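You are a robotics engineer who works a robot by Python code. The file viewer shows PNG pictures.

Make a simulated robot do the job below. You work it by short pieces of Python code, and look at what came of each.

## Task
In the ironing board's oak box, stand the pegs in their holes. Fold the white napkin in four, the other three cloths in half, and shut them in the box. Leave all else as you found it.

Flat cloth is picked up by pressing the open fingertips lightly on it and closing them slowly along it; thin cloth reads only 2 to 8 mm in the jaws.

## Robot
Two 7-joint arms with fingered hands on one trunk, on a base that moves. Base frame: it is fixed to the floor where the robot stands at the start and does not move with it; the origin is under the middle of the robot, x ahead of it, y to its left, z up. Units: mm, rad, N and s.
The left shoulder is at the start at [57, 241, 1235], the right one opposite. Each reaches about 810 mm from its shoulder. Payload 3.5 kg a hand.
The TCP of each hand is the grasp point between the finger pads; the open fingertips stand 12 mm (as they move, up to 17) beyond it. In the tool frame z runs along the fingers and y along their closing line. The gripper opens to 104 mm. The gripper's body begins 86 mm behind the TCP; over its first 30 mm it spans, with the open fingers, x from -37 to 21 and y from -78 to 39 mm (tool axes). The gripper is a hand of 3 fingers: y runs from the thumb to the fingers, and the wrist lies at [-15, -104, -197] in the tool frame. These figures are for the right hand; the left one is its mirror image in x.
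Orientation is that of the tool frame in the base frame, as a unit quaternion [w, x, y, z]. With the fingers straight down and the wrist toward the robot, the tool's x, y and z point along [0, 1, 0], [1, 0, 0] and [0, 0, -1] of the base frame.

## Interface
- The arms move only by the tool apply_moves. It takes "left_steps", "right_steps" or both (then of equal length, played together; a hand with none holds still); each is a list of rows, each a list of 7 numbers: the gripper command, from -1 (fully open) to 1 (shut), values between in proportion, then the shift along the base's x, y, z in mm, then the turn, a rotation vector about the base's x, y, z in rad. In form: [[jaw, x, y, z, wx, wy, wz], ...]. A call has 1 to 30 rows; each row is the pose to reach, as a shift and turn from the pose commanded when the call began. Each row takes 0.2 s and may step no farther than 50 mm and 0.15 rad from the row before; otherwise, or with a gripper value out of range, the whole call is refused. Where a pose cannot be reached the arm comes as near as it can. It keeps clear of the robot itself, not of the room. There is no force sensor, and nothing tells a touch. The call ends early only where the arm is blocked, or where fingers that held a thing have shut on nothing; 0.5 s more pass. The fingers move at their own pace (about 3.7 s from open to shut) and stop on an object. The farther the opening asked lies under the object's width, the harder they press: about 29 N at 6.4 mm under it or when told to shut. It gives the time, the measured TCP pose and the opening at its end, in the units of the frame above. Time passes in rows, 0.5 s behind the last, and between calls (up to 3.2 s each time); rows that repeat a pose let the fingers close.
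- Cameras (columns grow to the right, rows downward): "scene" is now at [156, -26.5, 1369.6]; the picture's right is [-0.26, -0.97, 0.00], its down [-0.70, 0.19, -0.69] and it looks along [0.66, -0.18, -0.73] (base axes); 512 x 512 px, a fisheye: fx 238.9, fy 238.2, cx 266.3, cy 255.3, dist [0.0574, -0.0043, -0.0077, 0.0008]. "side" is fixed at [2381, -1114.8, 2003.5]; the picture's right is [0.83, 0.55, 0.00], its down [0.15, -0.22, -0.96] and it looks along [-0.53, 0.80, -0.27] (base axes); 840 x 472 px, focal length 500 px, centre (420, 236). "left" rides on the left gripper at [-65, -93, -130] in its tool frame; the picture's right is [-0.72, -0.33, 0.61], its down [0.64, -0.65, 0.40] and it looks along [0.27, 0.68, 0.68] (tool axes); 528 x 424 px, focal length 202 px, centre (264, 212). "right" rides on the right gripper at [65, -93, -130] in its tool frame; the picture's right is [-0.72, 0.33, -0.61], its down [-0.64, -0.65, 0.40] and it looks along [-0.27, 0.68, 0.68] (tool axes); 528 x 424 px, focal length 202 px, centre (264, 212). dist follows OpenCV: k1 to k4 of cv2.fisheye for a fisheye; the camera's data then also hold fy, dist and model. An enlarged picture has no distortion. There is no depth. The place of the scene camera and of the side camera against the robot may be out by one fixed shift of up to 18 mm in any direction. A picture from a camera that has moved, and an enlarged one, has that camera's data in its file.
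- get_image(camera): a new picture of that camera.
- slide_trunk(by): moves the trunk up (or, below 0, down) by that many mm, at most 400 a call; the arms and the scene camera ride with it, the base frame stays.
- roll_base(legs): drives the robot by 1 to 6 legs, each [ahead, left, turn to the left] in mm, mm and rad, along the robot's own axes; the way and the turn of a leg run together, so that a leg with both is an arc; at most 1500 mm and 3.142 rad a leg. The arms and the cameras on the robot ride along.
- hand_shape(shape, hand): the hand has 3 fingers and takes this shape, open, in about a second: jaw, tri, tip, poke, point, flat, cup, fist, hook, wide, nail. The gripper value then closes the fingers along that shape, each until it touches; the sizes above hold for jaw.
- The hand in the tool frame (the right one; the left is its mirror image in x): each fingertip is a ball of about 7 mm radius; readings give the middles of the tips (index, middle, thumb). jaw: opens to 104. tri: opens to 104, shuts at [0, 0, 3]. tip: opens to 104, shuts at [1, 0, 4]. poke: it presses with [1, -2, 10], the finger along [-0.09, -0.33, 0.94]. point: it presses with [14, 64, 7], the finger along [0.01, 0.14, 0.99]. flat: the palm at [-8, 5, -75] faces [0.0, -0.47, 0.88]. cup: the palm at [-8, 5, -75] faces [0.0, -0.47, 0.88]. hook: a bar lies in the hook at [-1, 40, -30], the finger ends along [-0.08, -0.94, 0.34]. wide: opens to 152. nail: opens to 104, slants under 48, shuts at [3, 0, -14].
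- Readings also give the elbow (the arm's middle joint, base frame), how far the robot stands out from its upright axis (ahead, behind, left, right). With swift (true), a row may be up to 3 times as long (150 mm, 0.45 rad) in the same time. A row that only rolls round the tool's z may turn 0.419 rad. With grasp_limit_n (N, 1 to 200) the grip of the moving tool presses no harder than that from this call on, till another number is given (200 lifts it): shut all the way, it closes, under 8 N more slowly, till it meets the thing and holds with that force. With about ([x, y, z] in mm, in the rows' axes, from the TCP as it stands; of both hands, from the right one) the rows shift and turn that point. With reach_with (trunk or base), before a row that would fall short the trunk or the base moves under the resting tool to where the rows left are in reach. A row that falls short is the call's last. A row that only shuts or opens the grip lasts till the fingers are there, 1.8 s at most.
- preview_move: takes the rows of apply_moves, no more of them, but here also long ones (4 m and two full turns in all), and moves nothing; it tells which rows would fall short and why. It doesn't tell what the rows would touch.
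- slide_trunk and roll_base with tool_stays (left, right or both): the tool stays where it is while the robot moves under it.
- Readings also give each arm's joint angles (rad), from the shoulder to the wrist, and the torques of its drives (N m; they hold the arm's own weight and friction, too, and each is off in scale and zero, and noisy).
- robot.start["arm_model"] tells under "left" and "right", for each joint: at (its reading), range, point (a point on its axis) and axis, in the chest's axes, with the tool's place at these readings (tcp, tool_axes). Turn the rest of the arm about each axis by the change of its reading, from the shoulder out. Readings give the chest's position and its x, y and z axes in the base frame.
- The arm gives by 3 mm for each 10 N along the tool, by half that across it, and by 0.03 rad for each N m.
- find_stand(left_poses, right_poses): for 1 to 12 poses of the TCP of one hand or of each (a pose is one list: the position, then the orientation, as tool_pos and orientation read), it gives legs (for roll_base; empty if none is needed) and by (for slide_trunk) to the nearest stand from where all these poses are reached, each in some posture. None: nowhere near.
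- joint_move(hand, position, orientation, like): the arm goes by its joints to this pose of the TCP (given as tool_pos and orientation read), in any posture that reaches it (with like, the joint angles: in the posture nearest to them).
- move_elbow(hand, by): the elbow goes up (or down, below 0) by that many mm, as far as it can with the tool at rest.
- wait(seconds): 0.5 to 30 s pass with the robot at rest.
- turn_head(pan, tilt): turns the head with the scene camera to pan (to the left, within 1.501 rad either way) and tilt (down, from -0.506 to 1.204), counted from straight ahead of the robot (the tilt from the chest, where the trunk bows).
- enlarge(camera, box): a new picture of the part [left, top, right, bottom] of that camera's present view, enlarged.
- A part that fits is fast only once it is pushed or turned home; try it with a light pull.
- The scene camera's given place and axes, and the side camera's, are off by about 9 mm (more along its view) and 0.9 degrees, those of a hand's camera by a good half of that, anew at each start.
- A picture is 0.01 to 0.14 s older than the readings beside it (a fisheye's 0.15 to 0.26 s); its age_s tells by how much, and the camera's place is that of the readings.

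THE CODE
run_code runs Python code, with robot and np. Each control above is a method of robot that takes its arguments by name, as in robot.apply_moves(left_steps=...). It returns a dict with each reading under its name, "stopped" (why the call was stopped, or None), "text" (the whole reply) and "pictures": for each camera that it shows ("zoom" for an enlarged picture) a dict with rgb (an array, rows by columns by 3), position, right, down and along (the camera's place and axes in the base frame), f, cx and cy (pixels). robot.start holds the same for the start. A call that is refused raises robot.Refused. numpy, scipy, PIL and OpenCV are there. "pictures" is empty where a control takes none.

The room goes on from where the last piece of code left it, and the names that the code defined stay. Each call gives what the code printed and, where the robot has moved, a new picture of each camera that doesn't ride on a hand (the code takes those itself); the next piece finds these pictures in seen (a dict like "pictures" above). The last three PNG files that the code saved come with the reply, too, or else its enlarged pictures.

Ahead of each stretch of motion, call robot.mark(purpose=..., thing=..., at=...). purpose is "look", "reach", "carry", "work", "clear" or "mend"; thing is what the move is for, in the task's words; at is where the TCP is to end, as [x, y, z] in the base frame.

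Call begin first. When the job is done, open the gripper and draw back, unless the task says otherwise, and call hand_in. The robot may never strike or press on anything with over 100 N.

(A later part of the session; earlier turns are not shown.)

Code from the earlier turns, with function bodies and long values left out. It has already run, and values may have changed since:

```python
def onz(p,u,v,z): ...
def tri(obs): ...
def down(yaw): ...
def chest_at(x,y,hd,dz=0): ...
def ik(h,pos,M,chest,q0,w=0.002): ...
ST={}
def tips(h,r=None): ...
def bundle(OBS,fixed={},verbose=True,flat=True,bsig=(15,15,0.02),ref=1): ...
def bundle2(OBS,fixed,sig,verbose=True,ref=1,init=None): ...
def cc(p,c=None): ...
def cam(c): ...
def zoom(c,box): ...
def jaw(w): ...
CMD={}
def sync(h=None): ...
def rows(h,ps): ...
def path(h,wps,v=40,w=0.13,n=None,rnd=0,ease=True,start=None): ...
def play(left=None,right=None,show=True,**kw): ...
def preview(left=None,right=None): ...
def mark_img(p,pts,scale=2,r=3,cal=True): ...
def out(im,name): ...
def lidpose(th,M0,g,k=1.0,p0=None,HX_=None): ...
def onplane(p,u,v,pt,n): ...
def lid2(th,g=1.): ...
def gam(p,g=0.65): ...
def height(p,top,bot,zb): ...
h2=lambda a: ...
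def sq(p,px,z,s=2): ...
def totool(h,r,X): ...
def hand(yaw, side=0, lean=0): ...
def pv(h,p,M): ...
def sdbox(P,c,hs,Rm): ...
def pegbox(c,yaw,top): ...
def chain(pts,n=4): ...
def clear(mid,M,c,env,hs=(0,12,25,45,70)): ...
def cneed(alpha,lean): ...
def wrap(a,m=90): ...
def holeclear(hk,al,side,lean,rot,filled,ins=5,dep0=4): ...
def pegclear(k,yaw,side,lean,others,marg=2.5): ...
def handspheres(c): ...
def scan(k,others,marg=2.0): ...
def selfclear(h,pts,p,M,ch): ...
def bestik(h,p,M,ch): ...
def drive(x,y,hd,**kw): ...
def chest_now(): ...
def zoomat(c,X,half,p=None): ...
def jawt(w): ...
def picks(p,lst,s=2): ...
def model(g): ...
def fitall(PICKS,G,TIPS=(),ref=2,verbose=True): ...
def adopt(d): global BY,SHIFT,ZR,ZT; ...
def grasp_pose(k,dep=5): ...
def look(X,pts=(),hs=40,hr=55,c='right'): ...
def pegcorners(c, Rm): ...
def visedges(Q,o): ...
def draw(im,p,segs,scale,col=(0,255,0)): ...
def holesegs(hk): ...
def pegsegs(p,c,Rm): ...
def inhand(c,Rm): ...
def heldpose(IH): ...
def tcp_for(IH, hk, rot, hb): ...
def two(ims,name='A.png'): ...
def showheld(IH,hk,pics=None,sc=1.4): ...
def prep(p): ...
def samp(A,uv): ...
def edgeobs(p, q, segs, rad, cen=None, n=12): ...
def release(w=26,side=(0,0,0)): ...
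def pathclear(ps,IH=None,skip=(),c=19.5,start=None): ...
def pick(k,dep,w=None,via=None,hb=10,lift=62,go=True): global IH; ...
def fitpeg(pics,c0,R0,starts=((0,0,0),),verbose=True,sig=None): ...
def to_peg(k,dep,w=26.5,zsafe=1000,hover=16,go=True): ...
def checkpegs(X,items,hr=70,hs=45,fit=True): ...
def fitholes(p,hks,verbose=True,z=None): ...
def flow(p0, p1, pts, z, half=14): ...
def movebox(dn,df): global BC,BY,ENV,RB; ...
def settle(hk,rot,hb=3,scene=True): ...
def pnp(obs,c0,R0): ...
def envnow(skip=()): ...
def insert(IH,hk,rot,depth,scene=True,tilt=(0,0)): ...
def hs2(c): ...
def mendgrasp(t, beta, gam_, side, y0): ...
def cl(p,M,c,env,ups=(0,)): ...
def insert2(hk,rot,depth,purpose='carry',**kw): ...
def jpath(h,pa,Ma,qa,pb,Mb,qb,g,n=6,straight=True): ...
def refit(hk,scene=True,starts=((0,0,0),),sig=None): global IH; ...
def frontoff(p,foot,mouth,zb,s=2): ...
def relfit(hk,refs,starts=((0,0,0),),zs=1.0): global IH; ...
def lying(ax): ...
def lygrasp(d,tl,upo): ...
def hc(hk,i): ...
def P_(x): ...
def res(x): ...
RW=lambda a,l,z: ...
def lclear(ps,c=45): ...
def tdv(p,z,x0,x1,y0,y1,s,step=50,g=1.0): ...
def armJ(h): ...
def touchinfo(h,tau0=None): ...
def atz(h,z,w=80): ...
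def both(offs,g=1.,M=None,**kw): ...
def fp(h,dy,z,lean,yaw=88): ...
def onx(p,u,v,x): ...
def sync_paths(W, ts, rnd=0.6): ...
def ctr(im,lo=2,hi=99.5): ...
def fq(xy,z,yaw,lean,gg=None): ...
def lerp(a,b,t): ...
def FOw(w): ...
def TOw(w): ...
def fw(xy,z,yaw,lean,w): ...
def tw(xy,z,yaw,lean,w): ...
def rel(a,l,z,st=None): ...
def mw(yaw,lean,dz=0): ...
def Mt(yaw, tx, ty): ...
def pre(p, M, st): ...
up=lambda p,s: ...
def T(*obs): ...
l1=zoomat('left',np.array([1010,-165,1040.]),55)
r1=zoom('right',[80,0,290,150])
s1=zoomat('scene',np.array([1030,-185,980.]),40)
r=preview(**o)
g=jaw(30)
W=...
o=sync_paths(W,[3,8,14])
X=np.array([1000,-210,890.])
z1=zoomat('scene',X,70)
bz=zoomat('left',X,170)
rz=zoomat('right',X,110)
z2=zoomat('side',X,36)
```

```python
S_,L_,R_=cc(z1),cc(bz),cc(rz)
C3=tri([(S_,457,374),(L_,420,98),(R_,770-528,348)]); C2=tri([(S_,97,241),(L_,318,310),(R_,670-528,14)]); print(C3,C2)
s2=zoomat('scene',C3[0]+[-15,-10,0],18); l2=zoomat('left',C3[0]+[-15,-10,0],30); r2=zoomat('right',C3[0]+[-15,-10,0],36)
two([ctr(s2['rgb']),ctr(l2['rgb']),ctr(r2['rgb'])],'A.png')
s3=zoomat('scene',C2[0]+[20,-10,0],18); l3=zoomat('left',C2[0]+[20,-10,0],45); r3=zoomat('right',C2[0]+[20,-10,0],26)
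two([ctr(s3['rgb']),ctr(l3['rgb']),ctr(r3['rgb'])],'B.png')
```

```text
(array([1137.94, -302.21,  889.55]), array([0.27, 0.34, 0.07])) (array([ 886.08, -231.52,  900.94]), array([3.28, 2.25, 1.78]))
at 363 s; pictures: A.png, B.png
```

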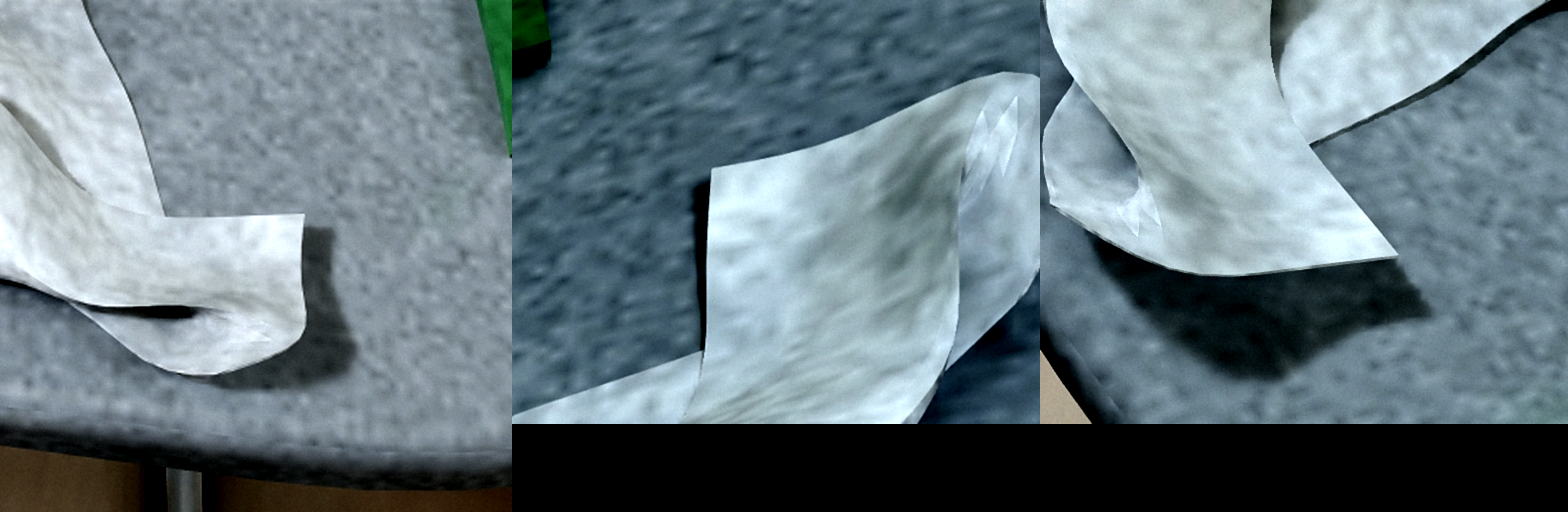

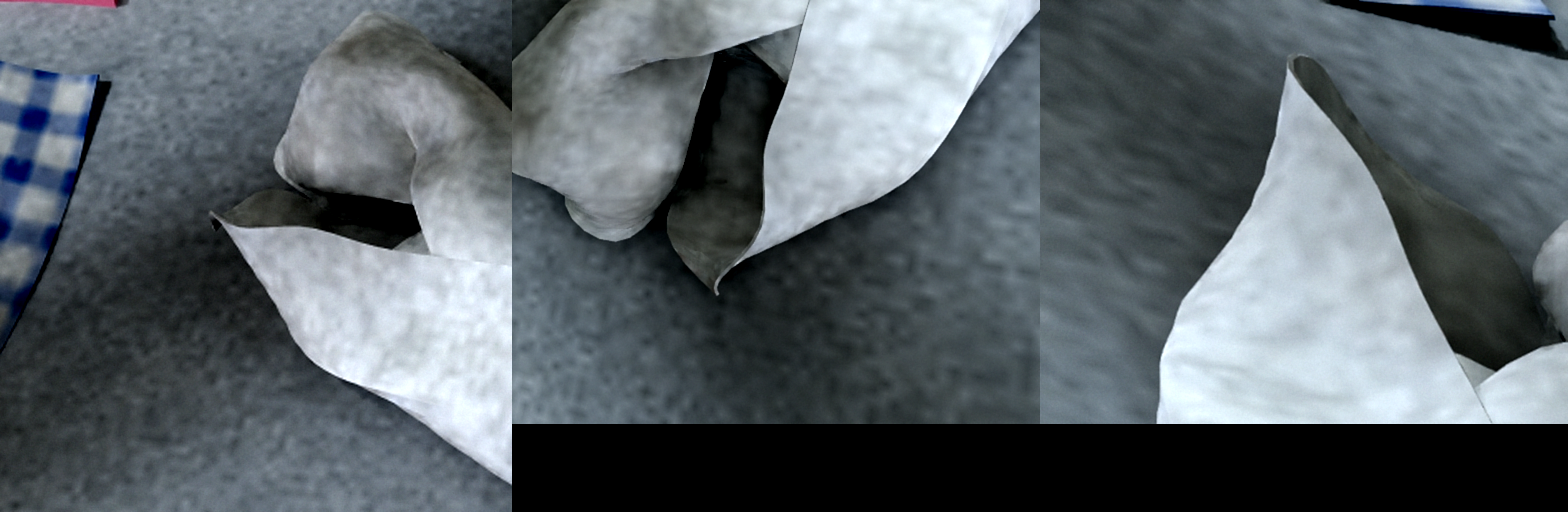

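```python
def curve3(PA,ca,PB,cb,n=6):
    # points of curve ca (pixels in PA) matched against polyline cb in PB
    cb=np.array(cb,float); t=np.linspace(0,len(cb)-1,200); Q=np.c_[np.interp(t,range(len(cb)),cb[:,0]),np.interp(t,range(len(cb)),cb[:,1])]
    o=[]
    for u,v in ca:
        R=[tri([(PA,u,v),(PB,a,b)]) for a,b in Q]; k=int(np.argmin([r[1].sum() for r in R])); o.append(np.r_[R[k][0],R[k][1].sum()])
    return np.array(o).round(1)
print('C3 long edge'); print(curve3(cc(r2),[(358,256),(320,205),(285,165),(250,115),(236,70)],cc(l2),[(200,169),(195,260),(192,340),(185,400),(173,423)]))
print('C3 short edge'); print(curve3(cc(r2),[(300,263),(220,273),(150,272),(90,250),(40,220)],cc(l2),[(200,169),(270,155),(350,130),(420,93),(480,72),(527,75)]))
print('C2 long edge'); print(curve3(cc(r3),[(255,75),(300,135),(340,205),(370,260),(410,345)],cc(l3),[(204,285),(235,255),(252,220),(252,150),(270,95),(290,20)]))
print('C2 fold'); print(curve3(cc(r3),[(245,90),(218,200),(142,300),(120,370)],cc(l3),[(204,285),(245,255),(320,215),(400,182),(450,110)]))
print('mouth lower edge',[onz(cc(l3),u,v,882).round() for u,v in[(170,255),(156,215),(175,175)]])
print('bunch',tri([(cc(s3),277,165),(cc(l3),100,238)]))
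```

```text
C3 long edge
[[1137.9 -302.5  890.2    0.8]
 [1125.1 -302.7  890.6    0. ]
 [1112.1 -302.4  885.6    0. ]
 [1098.9 -302.2  884.6    0. ]
 [1093.9 -302.4  894.1    0. ]]
C3 short edge
[[1136.  -312.4  890.6    0.1]
 [1134.6 -326.3  893.7    0.1]
 [1132.8 -337.   898.7    0.1]
 [1127.1 -343.4  901.5    0.1]
 [1121.6 -345.8  905.4    3.6]]
C2 long edge
[[ 905.9 -241.7  914.     0. ]
 [ 887.8 -228.2  892.5    0. ]
 [ 933.7 -243.7  916.9    0. ]
 [ 945.3 -245.3  917.9    0. ]
 [ 955.1 -244.9  912.7    0.1]]
C2 fold
[[ 893.2 -237.8  902.2    0. ]
 [ 905.6 -248.2  892.7    0.1]
 [ 920.6 -266.   885.9    0.1]
 [ 939.3 -277.   889.4    0. ]]
mouth lower edge [array([ 895., -214.,  882.]), array([ 906., -209.,  882.]), array([ 919., -212.,  882.])]
bunch (array([ 898.04, -190.59,  874.72]), array([0.1, 0.1]))
at 363 s; pictures: none, as the robot has not moved
```

```python
PL=np.array([913.,-246.]); ML=hand(76); gl=jaw(28)
W={'left':[[np.r_[PL+[-12,10],975],hand(68),gl],[np.r_[PL,945],ML,gl],[np.r_[PL,915],ML,gl],[np.r_[PL,905],ML,gl],[np.r_[PL,905],ML,gl]],
   'right':[[np.array([1190,-280,975.]),hand(95,0,-25),jaw(28)],fw([1126,-280],915,84,-38,26),fw([1123,-283],888.6,84,-38,26),fw([1121,-296],888.4,84,-38,26),fw([1120,-311],888.8,84,-38,26)]}
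o=sync_paths(W,[7,12,16,18,21],rnd=.35)
r=preview(**o)
if 'every row' in r['text']:
    robot.mark(purpose='mend',thing='white napkin',at=[float(v) for v in o['right'][-1][0]])
    play(**o); touchinfo('right'); print(tips('right').round(1))
    a=zoomat('left',np.array([913,-246,905.]),70); b=zoomat('right',np.array([1118,-318,895.]),70); two([a['rgb'],b['rgb']],'A.png')
    z1=zoomat('scene',np.array([1015,-270,900.]),65); out(z1['rgb'],'C.png')
```

```text
every row is in reach
left fingertips at the last pose, as now bent (base frame): [[925.0, -226.0, 901.0], [908.0, -222.0, 901.0], [908.0, -268.0, 902.0]]
right fingertips at the last pose, as now bent (base frame): [[1115.0, -307.0, 886.0], [1132.0, -309.0, 886.0], [1117.0, -347.0, 918.0]]
t 367.6 left [ 914.1 -246.2  905. ] err [ 1.1 -0.2  0. ] [-0.  -0.1 -0.4] w 29.0 q [1.115, 0.761, -1.375, 2.066, 0.559, -1.258, 1.108] elb [615.0, -451.0, 1111.0] chest [1041.4, -678.4, 1235.3]
t 367.6 right [1119.5 -324.1  904.4] err [ 0.93  0.47 -0.39] [0.3 0.1 0.1] w 25.5 q [1.766, 0.394, -2.049, 1.763, 1.585, -1.119, 1.436] elb [1376.0, -373.0, 1246.0] chest [1041.4, -678.4, 1235.3]
right cmd z 904.8 err -0.39 tips z [888.  888.4 914.5]
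[[1114.9 -308.7  888. ]
 [1132.6 -311.5  888.4]
 [1118.  -342.7  914.5]]
at 368 s; pictures: scene, side, A.png, C.png
```

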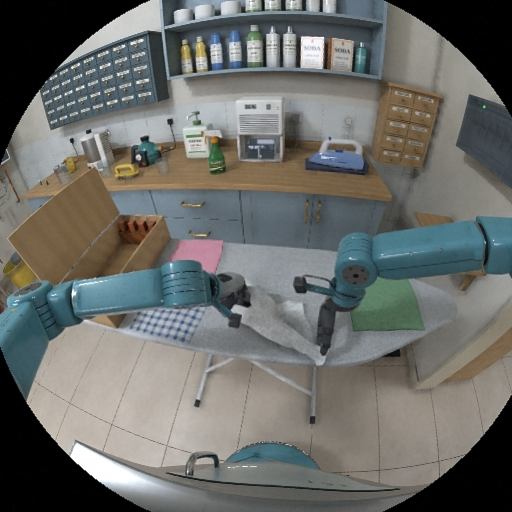

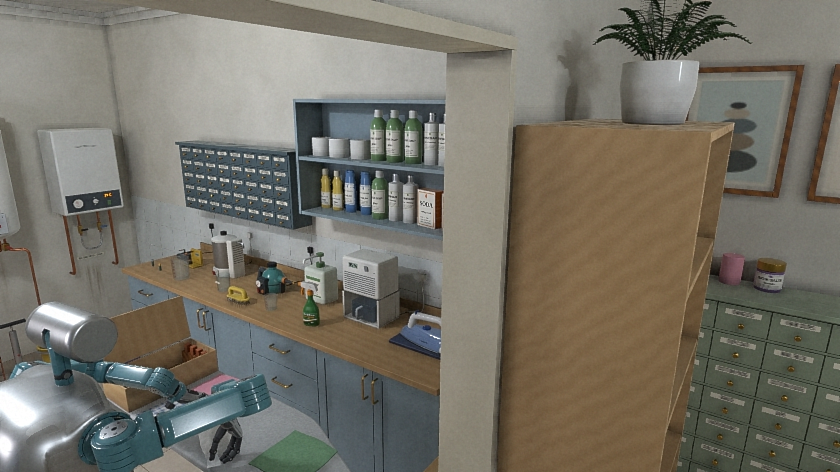

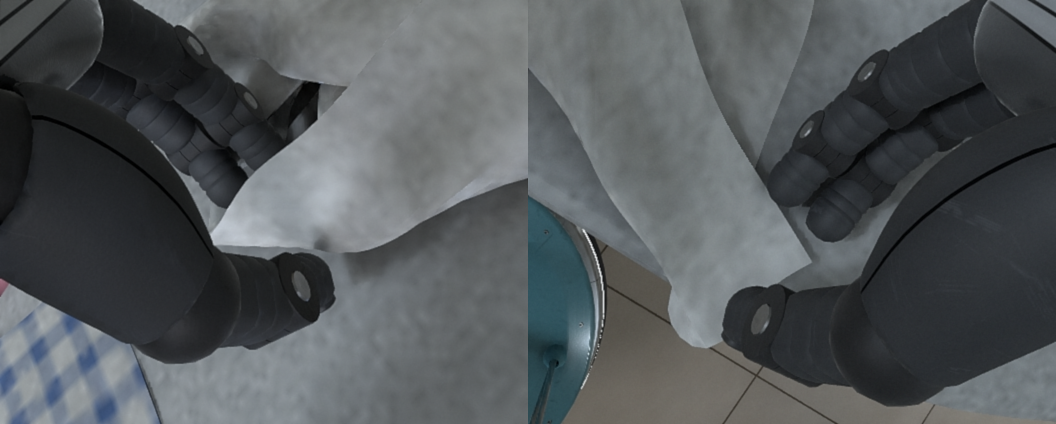

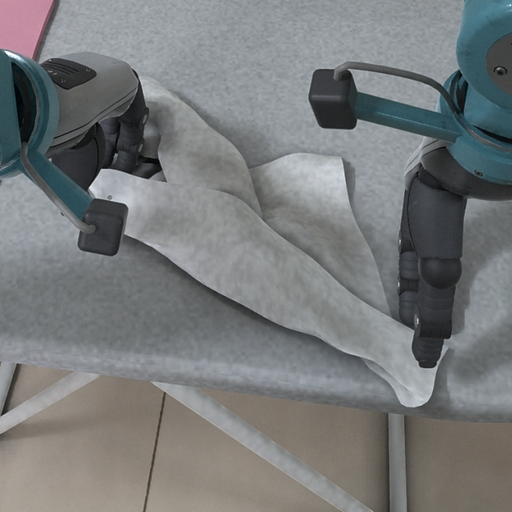

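```python
s2=zoomat('scene',np.array([1115,-335,895.]),16); r2=zoomat('right',np.array([1115,-335,895.]),60); d2=zoomat('side',np.array([1115,-335,895.]),12)
two([ctr(s2['rgb']),ctr(r2['rgb'])],'A.png'); out(ctr(d2['rgb']),'B.png')
print(tri([(cc(b),812-528,262),(cc(z1),447,347)]))
```

```text
(array([1135.39, -327.62,  887.14]), array([0.2, 0.2]))
at 368 s; pictures: A.png, B.png
```

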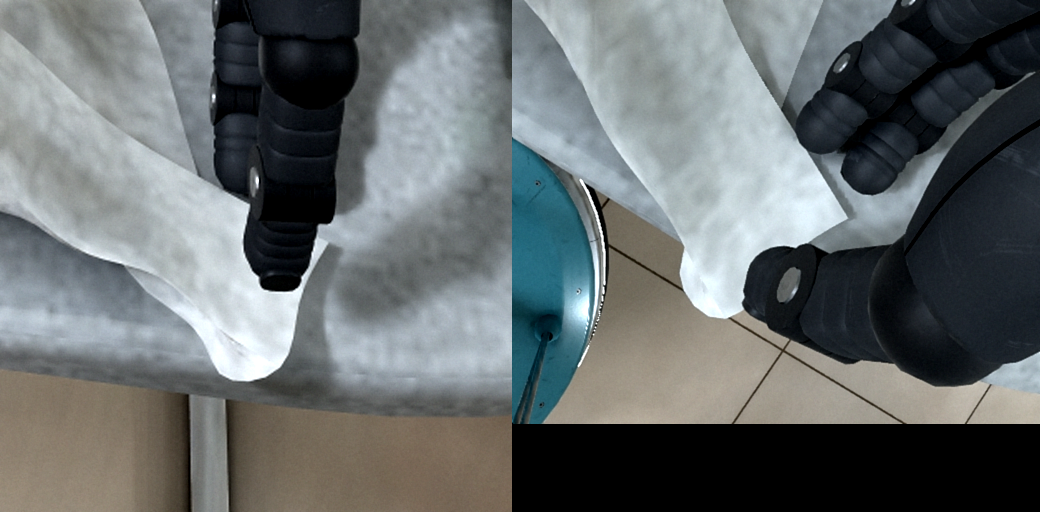

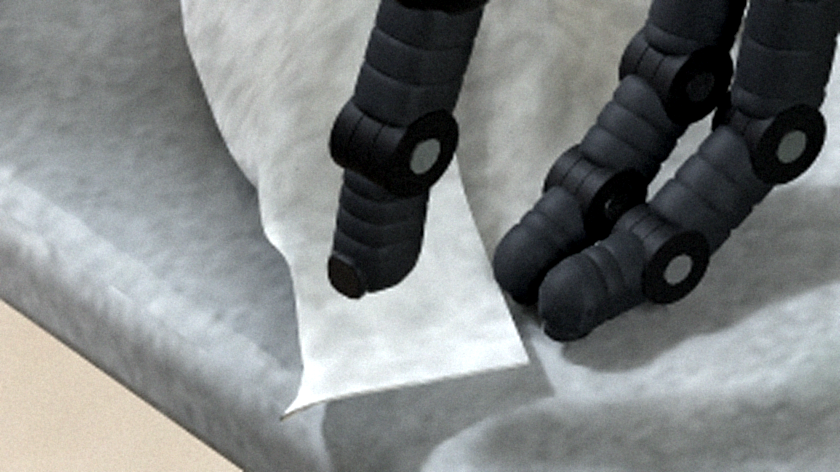

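```python
FP=np.array([1120.,-312.])
pl=np.r_[PL,905]
W={'right':[fw(FP,888.8,82,-25,40),fw(FP,888.4,80,-3,42)],'left':[[pl,ML,gl],[pl,ML,gl]]}
o=sync_paths(W,[3,8],rnd=.3); play(**o); print(tips('right').round(1))
d2=zoomat('side',np.array([1115,-335,895.]),12); out(ctr(d2['rgb']),'B.png')
W={'right':[fw(FP+[0,-3],888.2,80,-3,0.1)],'left':[[pl,ML,1.]]}
o=sync_paths(W,[8],rnd=0)
for h in o: o[h]+=[[o[h][-1][0],o[h][-1][1],1.]]*2
play(**o,grasp_limit_n=12); print(tips('right').round(1))
a=zoomat('left',np.array([913,-246,905.]),70); b=zoomat('right',np.array([1118,-318,895.]),70); two([a['rgb'],b['rgb']],'A.png')
d3=zoomat('side',np.array([1115,-335,895.]),12); out(ctr(d3['rgb']),'C.png')
```

```text
t 369.6 left [ 914.  -246.2  905.1] err [ 1.  -0.2  0.1] [-0.  -0.1 -0.4] w 29.0 q [1.119, 0.763, -1.372, 2.07, 0.56, -1.262, 1.108] elb [615.0, -450.0, 1111.0] chest [1041.2, -678.0, 1233.7]
t 369.6 right [1115.5 -340.2  894. ] err [ 0.42 -0.29 -0.09] [ 0.3 -0.1  0.2] w 40.2 q [1.81, 0.237, -2.227, 2.217, 0.787, -1.398, 2.372] elb [1333.0, -362.0, 1254.0] chest [1041.2, -678.0, 1233.7]
[[1114.2 -312.6  888.1]
 [1131.7 -314.3  888.7]
 [1110.6 -367.4  893. ]]
t 372.8 left [ 914.  -246.1  905.5] err [ 1.  -0.1  0.5] [-0.  -0.1 -0.4] w 0.0 q [1.119, 0.763, -1.372, 2.07, 0.562, -1.262, 1.107] elb [615.0, -450.0, 1111.0] chest [1041.3, -678.1, 1233.7]
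t 372.8 right [1119.6 -322.   892.7] err [ 0.89  0.31 -0.09] [0.1 0.1 0. ] w 0.0 q [1.813, 0.267, -2.229, 2.168, 0.791, -1.349, 2.313] elb [1342.0, -364.0, 1255.0] chest [1041.3, -678.1, 1233.7]
[[1115.5 -316.1  888.2]
 [1132.  -318.9  890.1]
 [1117.9 -330.9  889.5]]
at 373 s; pictures: scene, side, B.png, A.png, C.png
```

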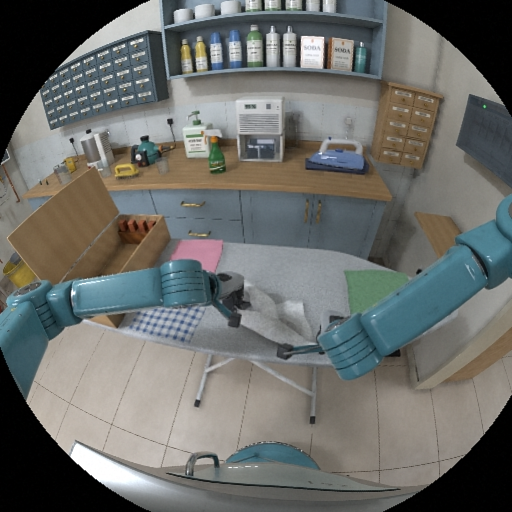

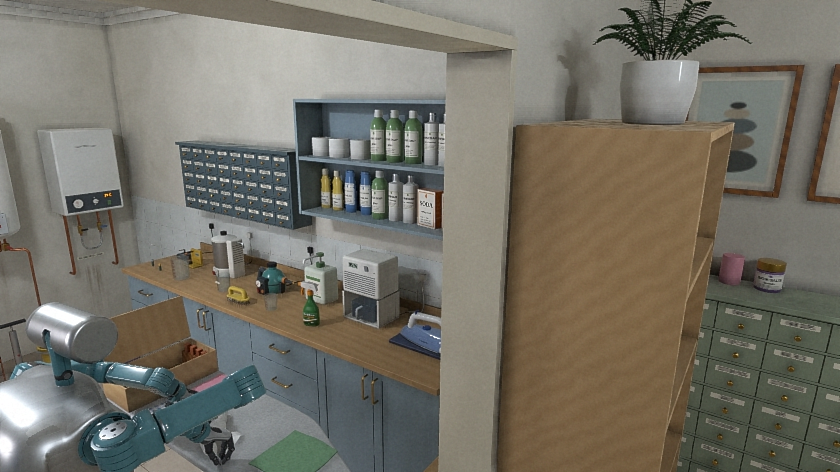

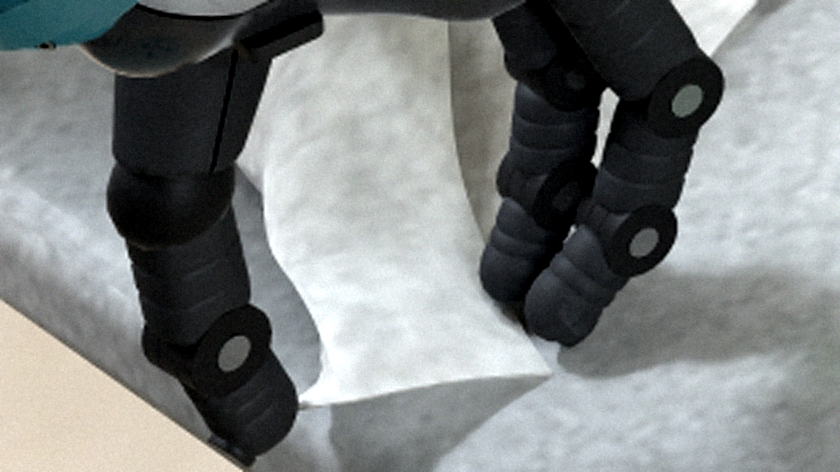

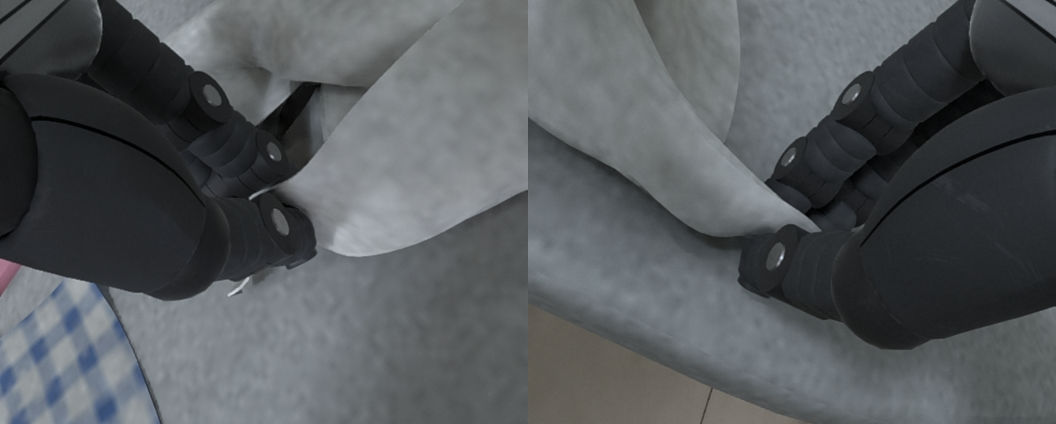

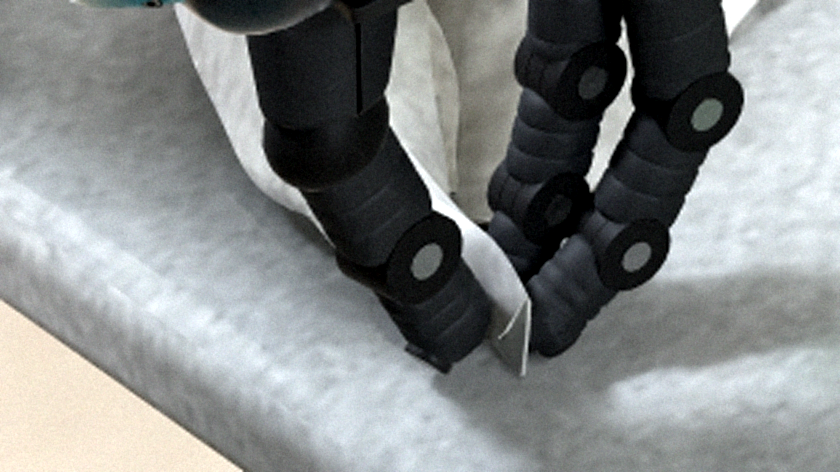

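```python
W={'left':[[np.array([913,-235,960.]),hand(75),1.],[np.array([912,-165,1060.]),hand(72),1.],[np.array([912,-140,1150.]),hand(70),1.]],
   'right':[[np.array([1121,-308,955.]),hand(78,0,-3),1.],[np.array([1128,-243,1060.]),hand(73,0,-3),1.],[np.array([1133,-220,1150.]),hand(70,0,-3),1.]]}
o=sync_paths(W,[5,11,16],rnd=.6)
r=preview(**o)
if 'every row' in r['text']:
    play(**o)
    X=np.array([1020,-180,1030.])
    z1=zoomat('scene',X,95); out(z1['rgb'],'C.png')
    two([cam('left')['rgb'],cam('right')['rgb']],'A.png'); z2=zoomat('side',X,48); out(z2['rgb'],'B.png')
```

```text
every row is in reach
left fingertips at the last pose, as now bent (base frame): [[921.0, -139.0, 1145.0], [903.0, -135.0, 1146.0], [911.0, -147.0, 1146.0]]
right fingertips at the last pose, as now bent (base frame): [[1131.0, -213.0, 1146.0], [1146.0, -218.0, 1147.0], [1130.0, -229.0, 1147.0]]
t 376.6 left [ 915.4 -140.2 1151.3] err [ 3.4 -0.2  1.3] [-0.1 -0.3 -0.4] w 0.0 q [1.641, 0.576, -1.133, 1.607, 1.171, -1.464, 0.613] elb [661.0, -388.0, 1236.0] chest [1041.4, -678.3, 1234.9]
t 376.6 right [1132.3 -219.7 1151. ] err [-0.7  0.3  1. ] [0.  0.2 0.1] w 0.0 q [2.274, 0.389, -1.887, 1.813, 1.497, -1.452, 1.717] elb [1373.0, -417.0, 1389.0] chest [1041.4, -678.3, 1234.9]
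at 379 s; pictures: scene, side, C.png, A.png, B.png
```

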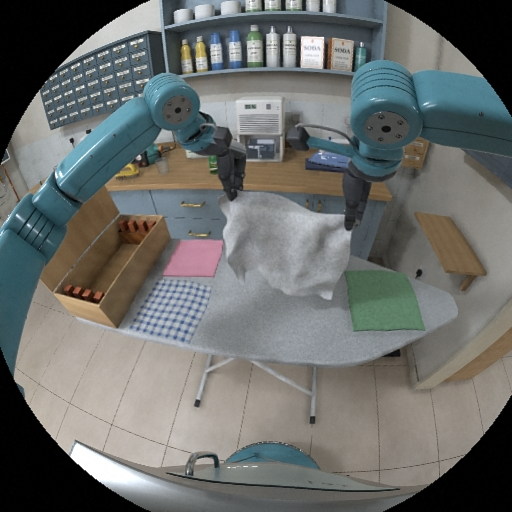

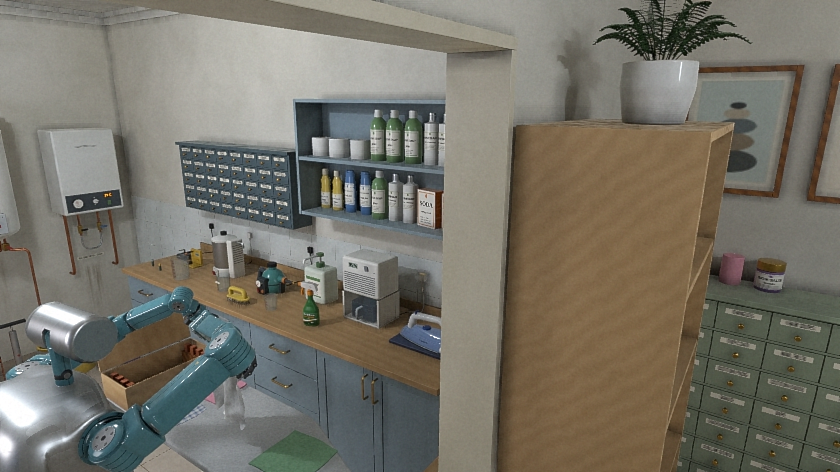

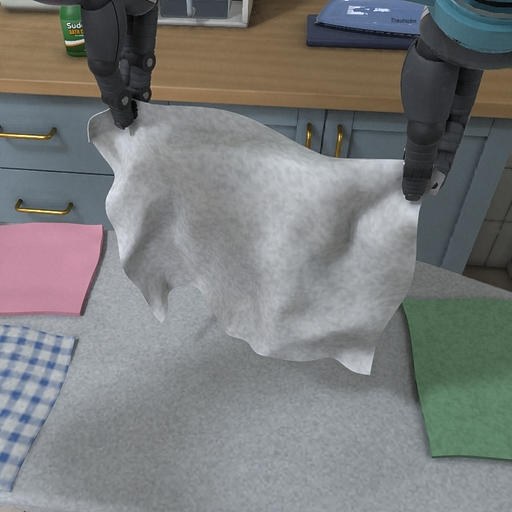

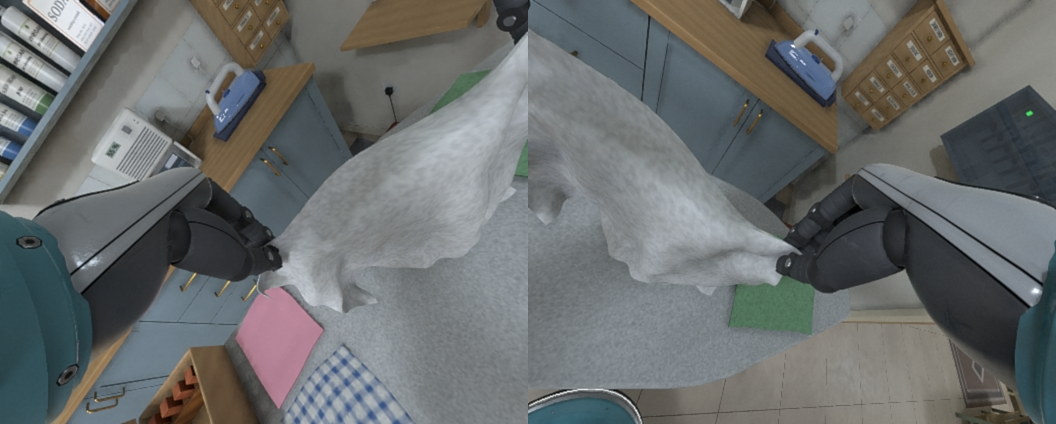

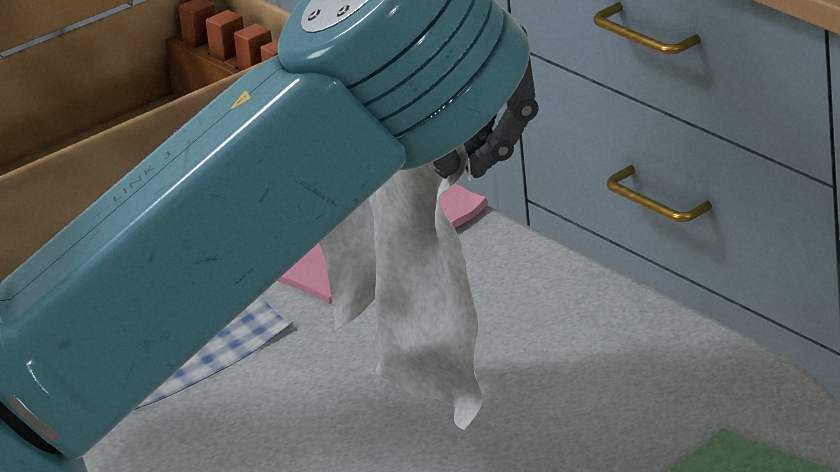

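```python
def zl(x,z,yaw=2,lean=0,yr=-372,d=229):
    u=np.array([np.cos(np.radians(yaw-90)),np.sin(np.radians(yaw-90))]); c=np.array([x,yr+d/2])
    return {'left':[np.r_[c-u*d/2,z],hand(yaw,0,lean),1.],'right':[np.r_[c+u*d/2,z],hand(yaw,0,lean),1.]}
for st in[(760,-650,np.radians(50)),(800,-660,np.radians(55)),(740,-650,np.radians(45)),(800,-690,np.radians(50))]:
    print(st)
    for h in('left','right'):
        q=np.array(ST[h+'_joint angles']); s=''
        for x,z,ln in[(1100,1130,0),(975,985,0),(1085,897,0)]:
            w=zl(x,z,2,ln)[h]; q,e,er,pts=ik(h,w[0],w[1],chest_at(*st),q); s+='%s %.0f | '%(q.round(2),e)
        print('  ',h,s)
print('bottom corners',tri([(cc(z1),369,375),(cc(z2),464,430)]),tri([(cc(z1),164,322),(cc(z2),336,329)]))
```

```text
(760, -650, np.float64(0.8726646259971648))
   left [ 1.59  0.37 -1.08  1.25  1.35 -1.33 -0.02] 0 | [ 1.22  0.82 -1.12  1.77  1.27 -1.08  0.03] 0 | [ 1.19  0.42 -1.22  1.25  1.18 -0.92 -0.11] 0 | 
   right [ 2.34  0.22 -1.94  1.91  1.68 -1.66  2.37] 0 | [ 2.06 -0.22 -2.01  1.88  1.6  -1.59  2.84] 0 | [ 1.86  0.01 -2.25  1.85  1.27 -1.45  2.74] 0 | 
(800, -660, np.float64(0.9599310885968813))
   left [ 1.58  0.35 -1.07  1.26  1.38 -1.34 -0.08] 0 | [ 1.21  0.8  -1.1   1.75  1.32 -1.1  -0.08] 0 | [ 1.18  0.4  -1.2   1.25  1.21 -0.93 -0.2 ] 0 | 
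   right [ 2.38  0.18 -1.95  1.95  1.77 -1.67  2.49] 0 | [ 2.09 -0.28 -2.02  1.85  1.7  -1.57  2.92] 0 | [ 1.9  -0.06 -2.28  1.88  1.37 -1.44  2.87] 0 | 
(740, -650, np.float64(0.7853981633974483))
   left [ 1.59  0.45 -1.08  1.29  1.34 -1.33  0.02] 0 | [ 1.21  0.91 -1.13  1.81  1.26 -1.06  0.09] 0 | [ 1.19  0.5  -1.22  1.29  1.16 -0.9  -0.04] 0 | 
   right [ 2.3   0.17 -1.92  1.82  1.63 -1.64  2.26] 0 | [ 2.04 -0.23 -2.    1.83  1.55 -1.59  2.74] 0 | [ 1.81 -0.   -2.2   1.76  1.21 -1.47  2.61] 0 | 
(800, -690, np.float64(0.8726646259971648))
   left [ 1.57  0.48 -1.04  1.26  1.4  -1.35 -0.13] 0 | [ 1.18  0.93 -1.07  1.72  1.39 -1.07 -0.15] 0 | [ 1.17  0.53 -1.17  1.25  1.27 -0.92 -0.25] 0 | 
   right [ 2.22  0.06 -1.82  1.73  1.65 -1.78  2.37] 0 | [ 1.93 -0.33 -1.92  1.64  1.55 -1.72  2.75] 0 | [ 1.71 -0.07 -2.08  1.66  1.22 -1.62  2.64] 0 | 
bottom corners (array([1132.57, -240.45,  954.96]), array([1.59, 1.59])) (array([ 941.16, -195.91,  942.44]), array([6.64, 6.64]))
at 379 s; pictures: none, as the robot has not moved
```

```python
def two_h(y,z,lean=0,g=1.,xl=912,xr=1141,yaw=89):
    return {'left':[np.array([xl,y+2,z]),hand(yaw,0,lean),g],'right':[np.array([xr,y-2,z]),hand(yaw,0,lean),g]}
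seq=[two_h(-290,1135,-6),two_h(-352,1098,-14),two_h(-335,1062,-12),two_h(-235,965,-4),two_h(-185,915,0),two_h(-172,902,0)]
W={h:[s[h] for s in seq] for h in('left','right')}
o=sync_paths(W,[6,10,13,20,24,26],rnd=.6)
r=preview(**o)
if 'every row' in r['text']:
    play(**o)
    X=np.array([1020,-280,890.])
    z1=zoomat('scene',X,85); out(z1['rgb'],'C.png')
    two([cam('left')['rgb'],cam('right')['rgb']],'A.png'); z2=zoomat('side',X,40); out(z2['rgb'],'B.png')
```

```text
every row is in reach
left fingertips at the last pose, as now bent (base frame): [[921.0, -166.0, 897.0], [902.0, -169.0, 898.0], [914.0, -177.0, 898.0]]
right fingertips at the last pose, as now bent (base frame): [[1137.0, -168.0, 898.0], [1153.0, -168.0, 899.0], [1141.0, -183.0, 899.0]]
t 385.0 left [ 913.6 -170.2  902.3] err [ 1.6 -0.2  0.3] [ 0.1 -0.  -0.3] w 0.0 q [1.361, 0.609, -1.599, 1.754, 0.642, -1.199, 1.328] elb [654.0, -405.0, 1150.0] chest [1041.4, -678.3, 1234.8]
t 385.0 right [1141.5 -173.6  901.5] err [ 0.5  0.4 -0.5] [0.1 0.1 0.2] w 0.0 q [1.765, 0.389, -2.143, 1.712, 0.812, -0.986, 1.73] elb [1376.0, -373.0, 1243.0] chest [1041.4, -678.3, 1234.8]
at 385 s; pictures: scene, side, C.png, A.png, B.png
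```

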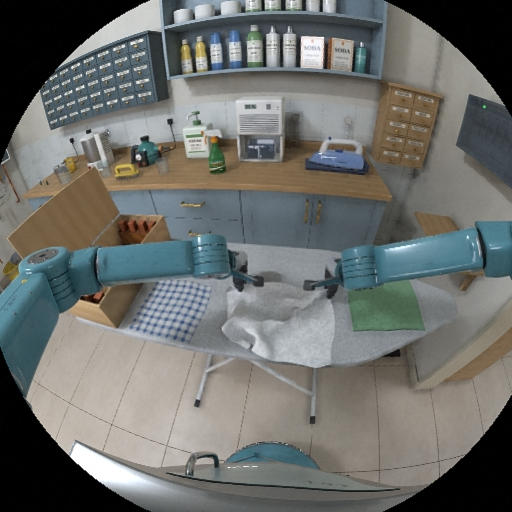

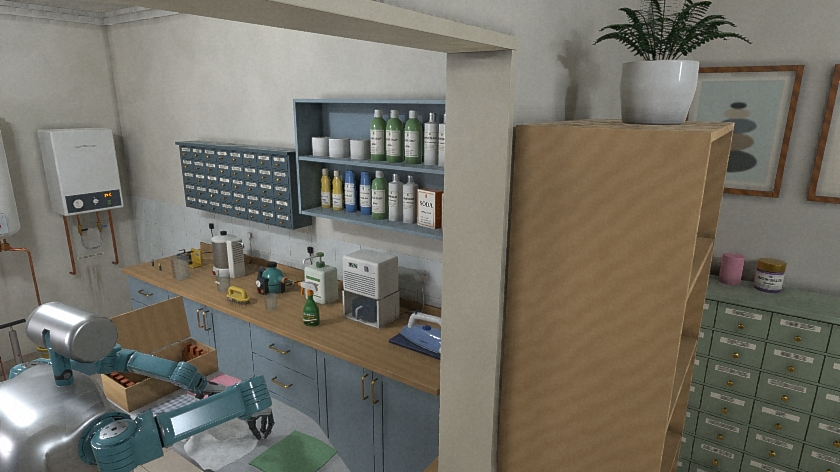

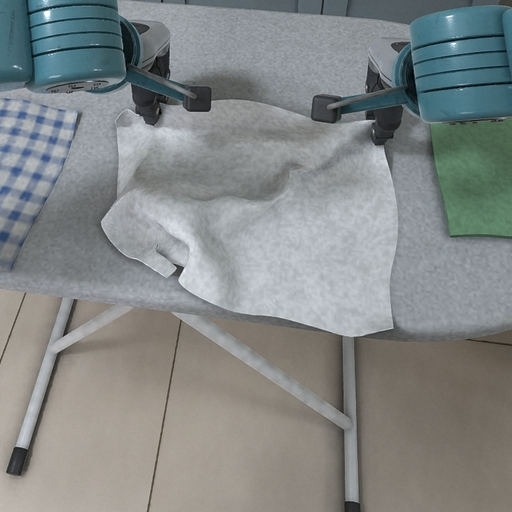

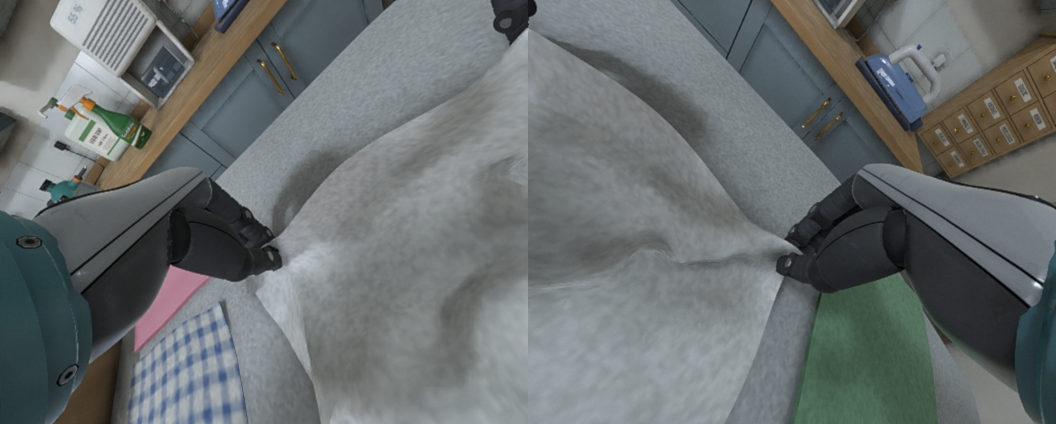

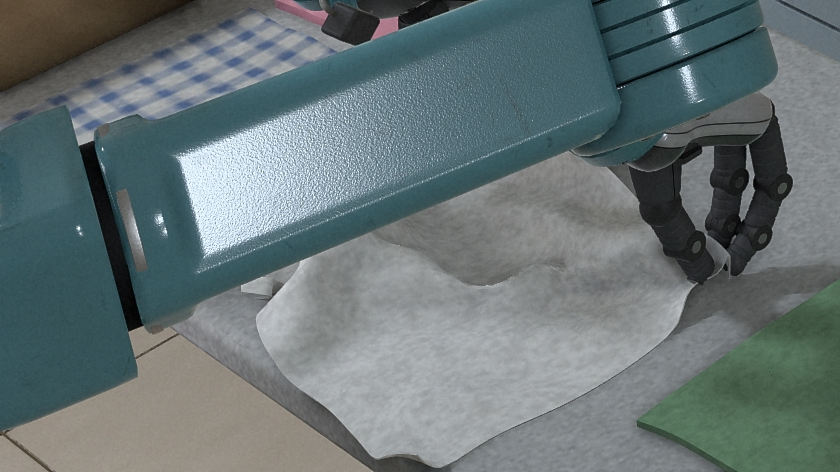

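```python
g=jaw(30)
play(left=[[CMD['left'][0].copy(),CMD['left'][1],g]])
W={'left':[[CMD['left'][0]+[0,2,45],hand(89),g],[np.array([905,-290,985.]),hand(70,0,-8),g]]}
o=sync_paths(W,[3,10]); r=preview(**o)
if 'every row' in r['text']:
    play(**o)
    X=np.array([945,-315,895.])
    s3=zoomat('scene',X,32); l3=zoomat('left',X,80); d3=zoomat('side',X,18)
    out(up(s3,1.5),'A.png'); out(up(l3,1.6),'B.png'); out(ctr(d3['rgb']),'C.png')
```

```text
t 386.3 left [ 913.2 -170.3  902.4] err [ 1.2 -0.3  0.4] [ 0.2 -0.1 -0.3] w 30.6 q [1.361, 0.611, -1.599, 1.756, 0.642, -1.199, 1.328] elb [653.0, -405.0, 1150.0] chest [1041.3, -678.3, 1234.8]
every row is in reach
left fingertips at the last pose, as now bent (base frame): [[919.0, -272.0, 978.0], [903.0, -266.0, 978.0], [898.0, -312.0, 985.0]]
t 388.8 left [ 906.2 -290.   985.4] err [1.2 0.  0.4] [-0.  -0.1  0.3] w 30.6 q [1.517, 0.84, -1.529, 2.224, 0.993, -1.325, 1.098] elb [597.0, -435.0, 1198.0] chest [1041.3, -678.2, 1234.5]
at 389 s; pictures: scene, side, A.png, B.png, C.png
```

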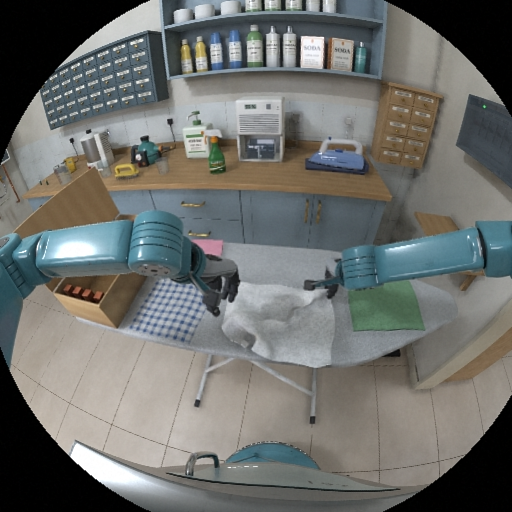

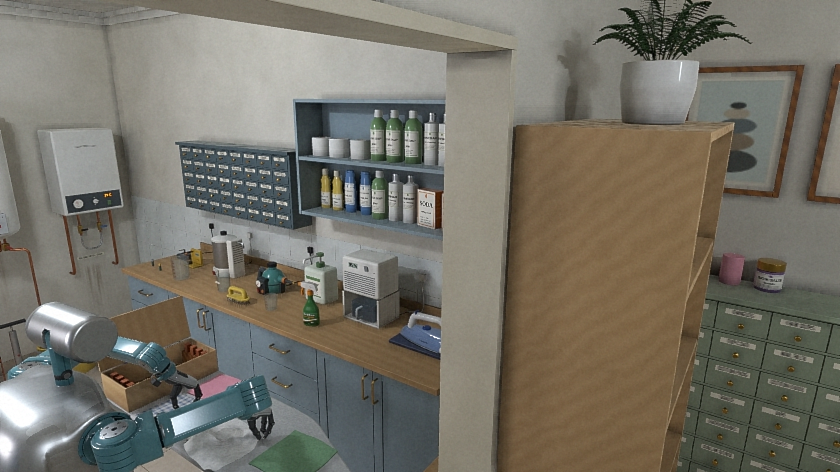

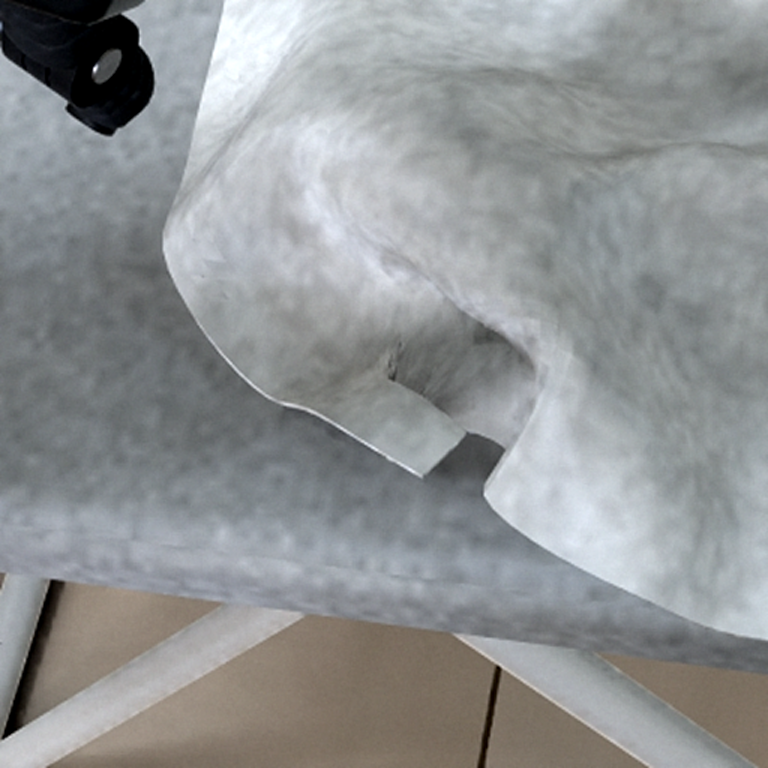

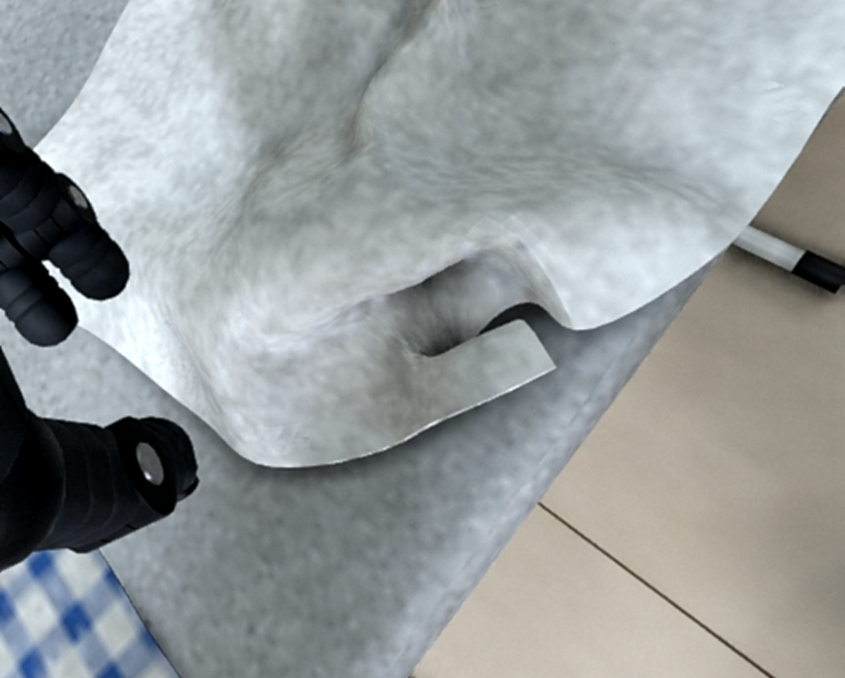

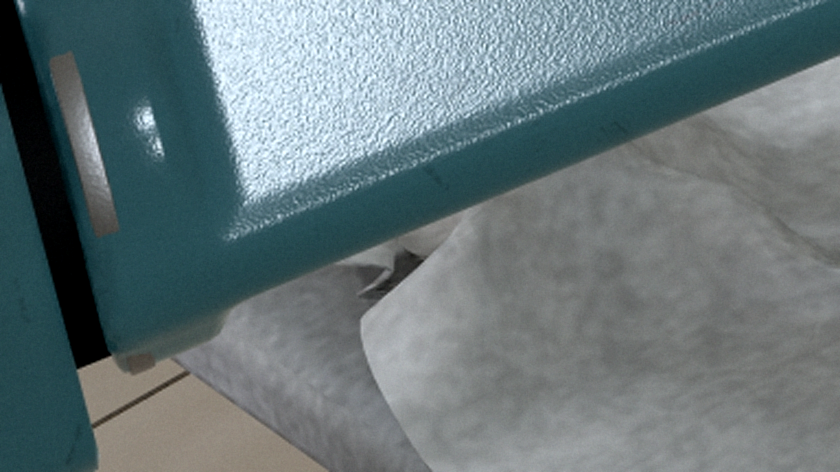

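```python
A_,B_=cc(s3),cc(l3)
for nm,a_,b_ in[('C1',(423,476),(555,368)),('tab2',(467,432),(526,320)),('tab base',(390,378),(425,356)),('edge mid',(282,403),(405,440)),('vertex',(163,250),(255,463)),('pleat tip',(485,492),(575,329))]:
    print(nm,T((A_,1.5,*a_),(B_,1.6,*b_)))
z1=zoomat('scene',np.array([1020,-270,890.]),75); out(tdv(z1,882,840,1200,-420,-100,2.6,step=25),'A.png')
s4=zoomat('scene',np.array([1130,-365,880.]),20); d4=zoomat('side',np.array([1130,-365,880.]),14); two([s4['rgb'],d4['rgb']],'B.png')
```

```text
C1 (array([ 956.5, -347. ,  912.7]), array([1.1, 1.1]))
tab2 (array([ 962.9, -335.4,  907.9]), array([1., 1.]))
tab base (array([ 942.2, -314.7,  885.5]), array([0.9, 0.9]))
edge mid (array([ 920.8, -322.7,  886.6]), array([1.4, 1.4]))
vertex (array([ 890.7, -295.5,  894.7]), array([1.1, 1.1]))
pleat tip (array([ 967.3, -344. ,  901.9]), array([1., 1.]))
at 389 s; pictures: A.png, B.png
```

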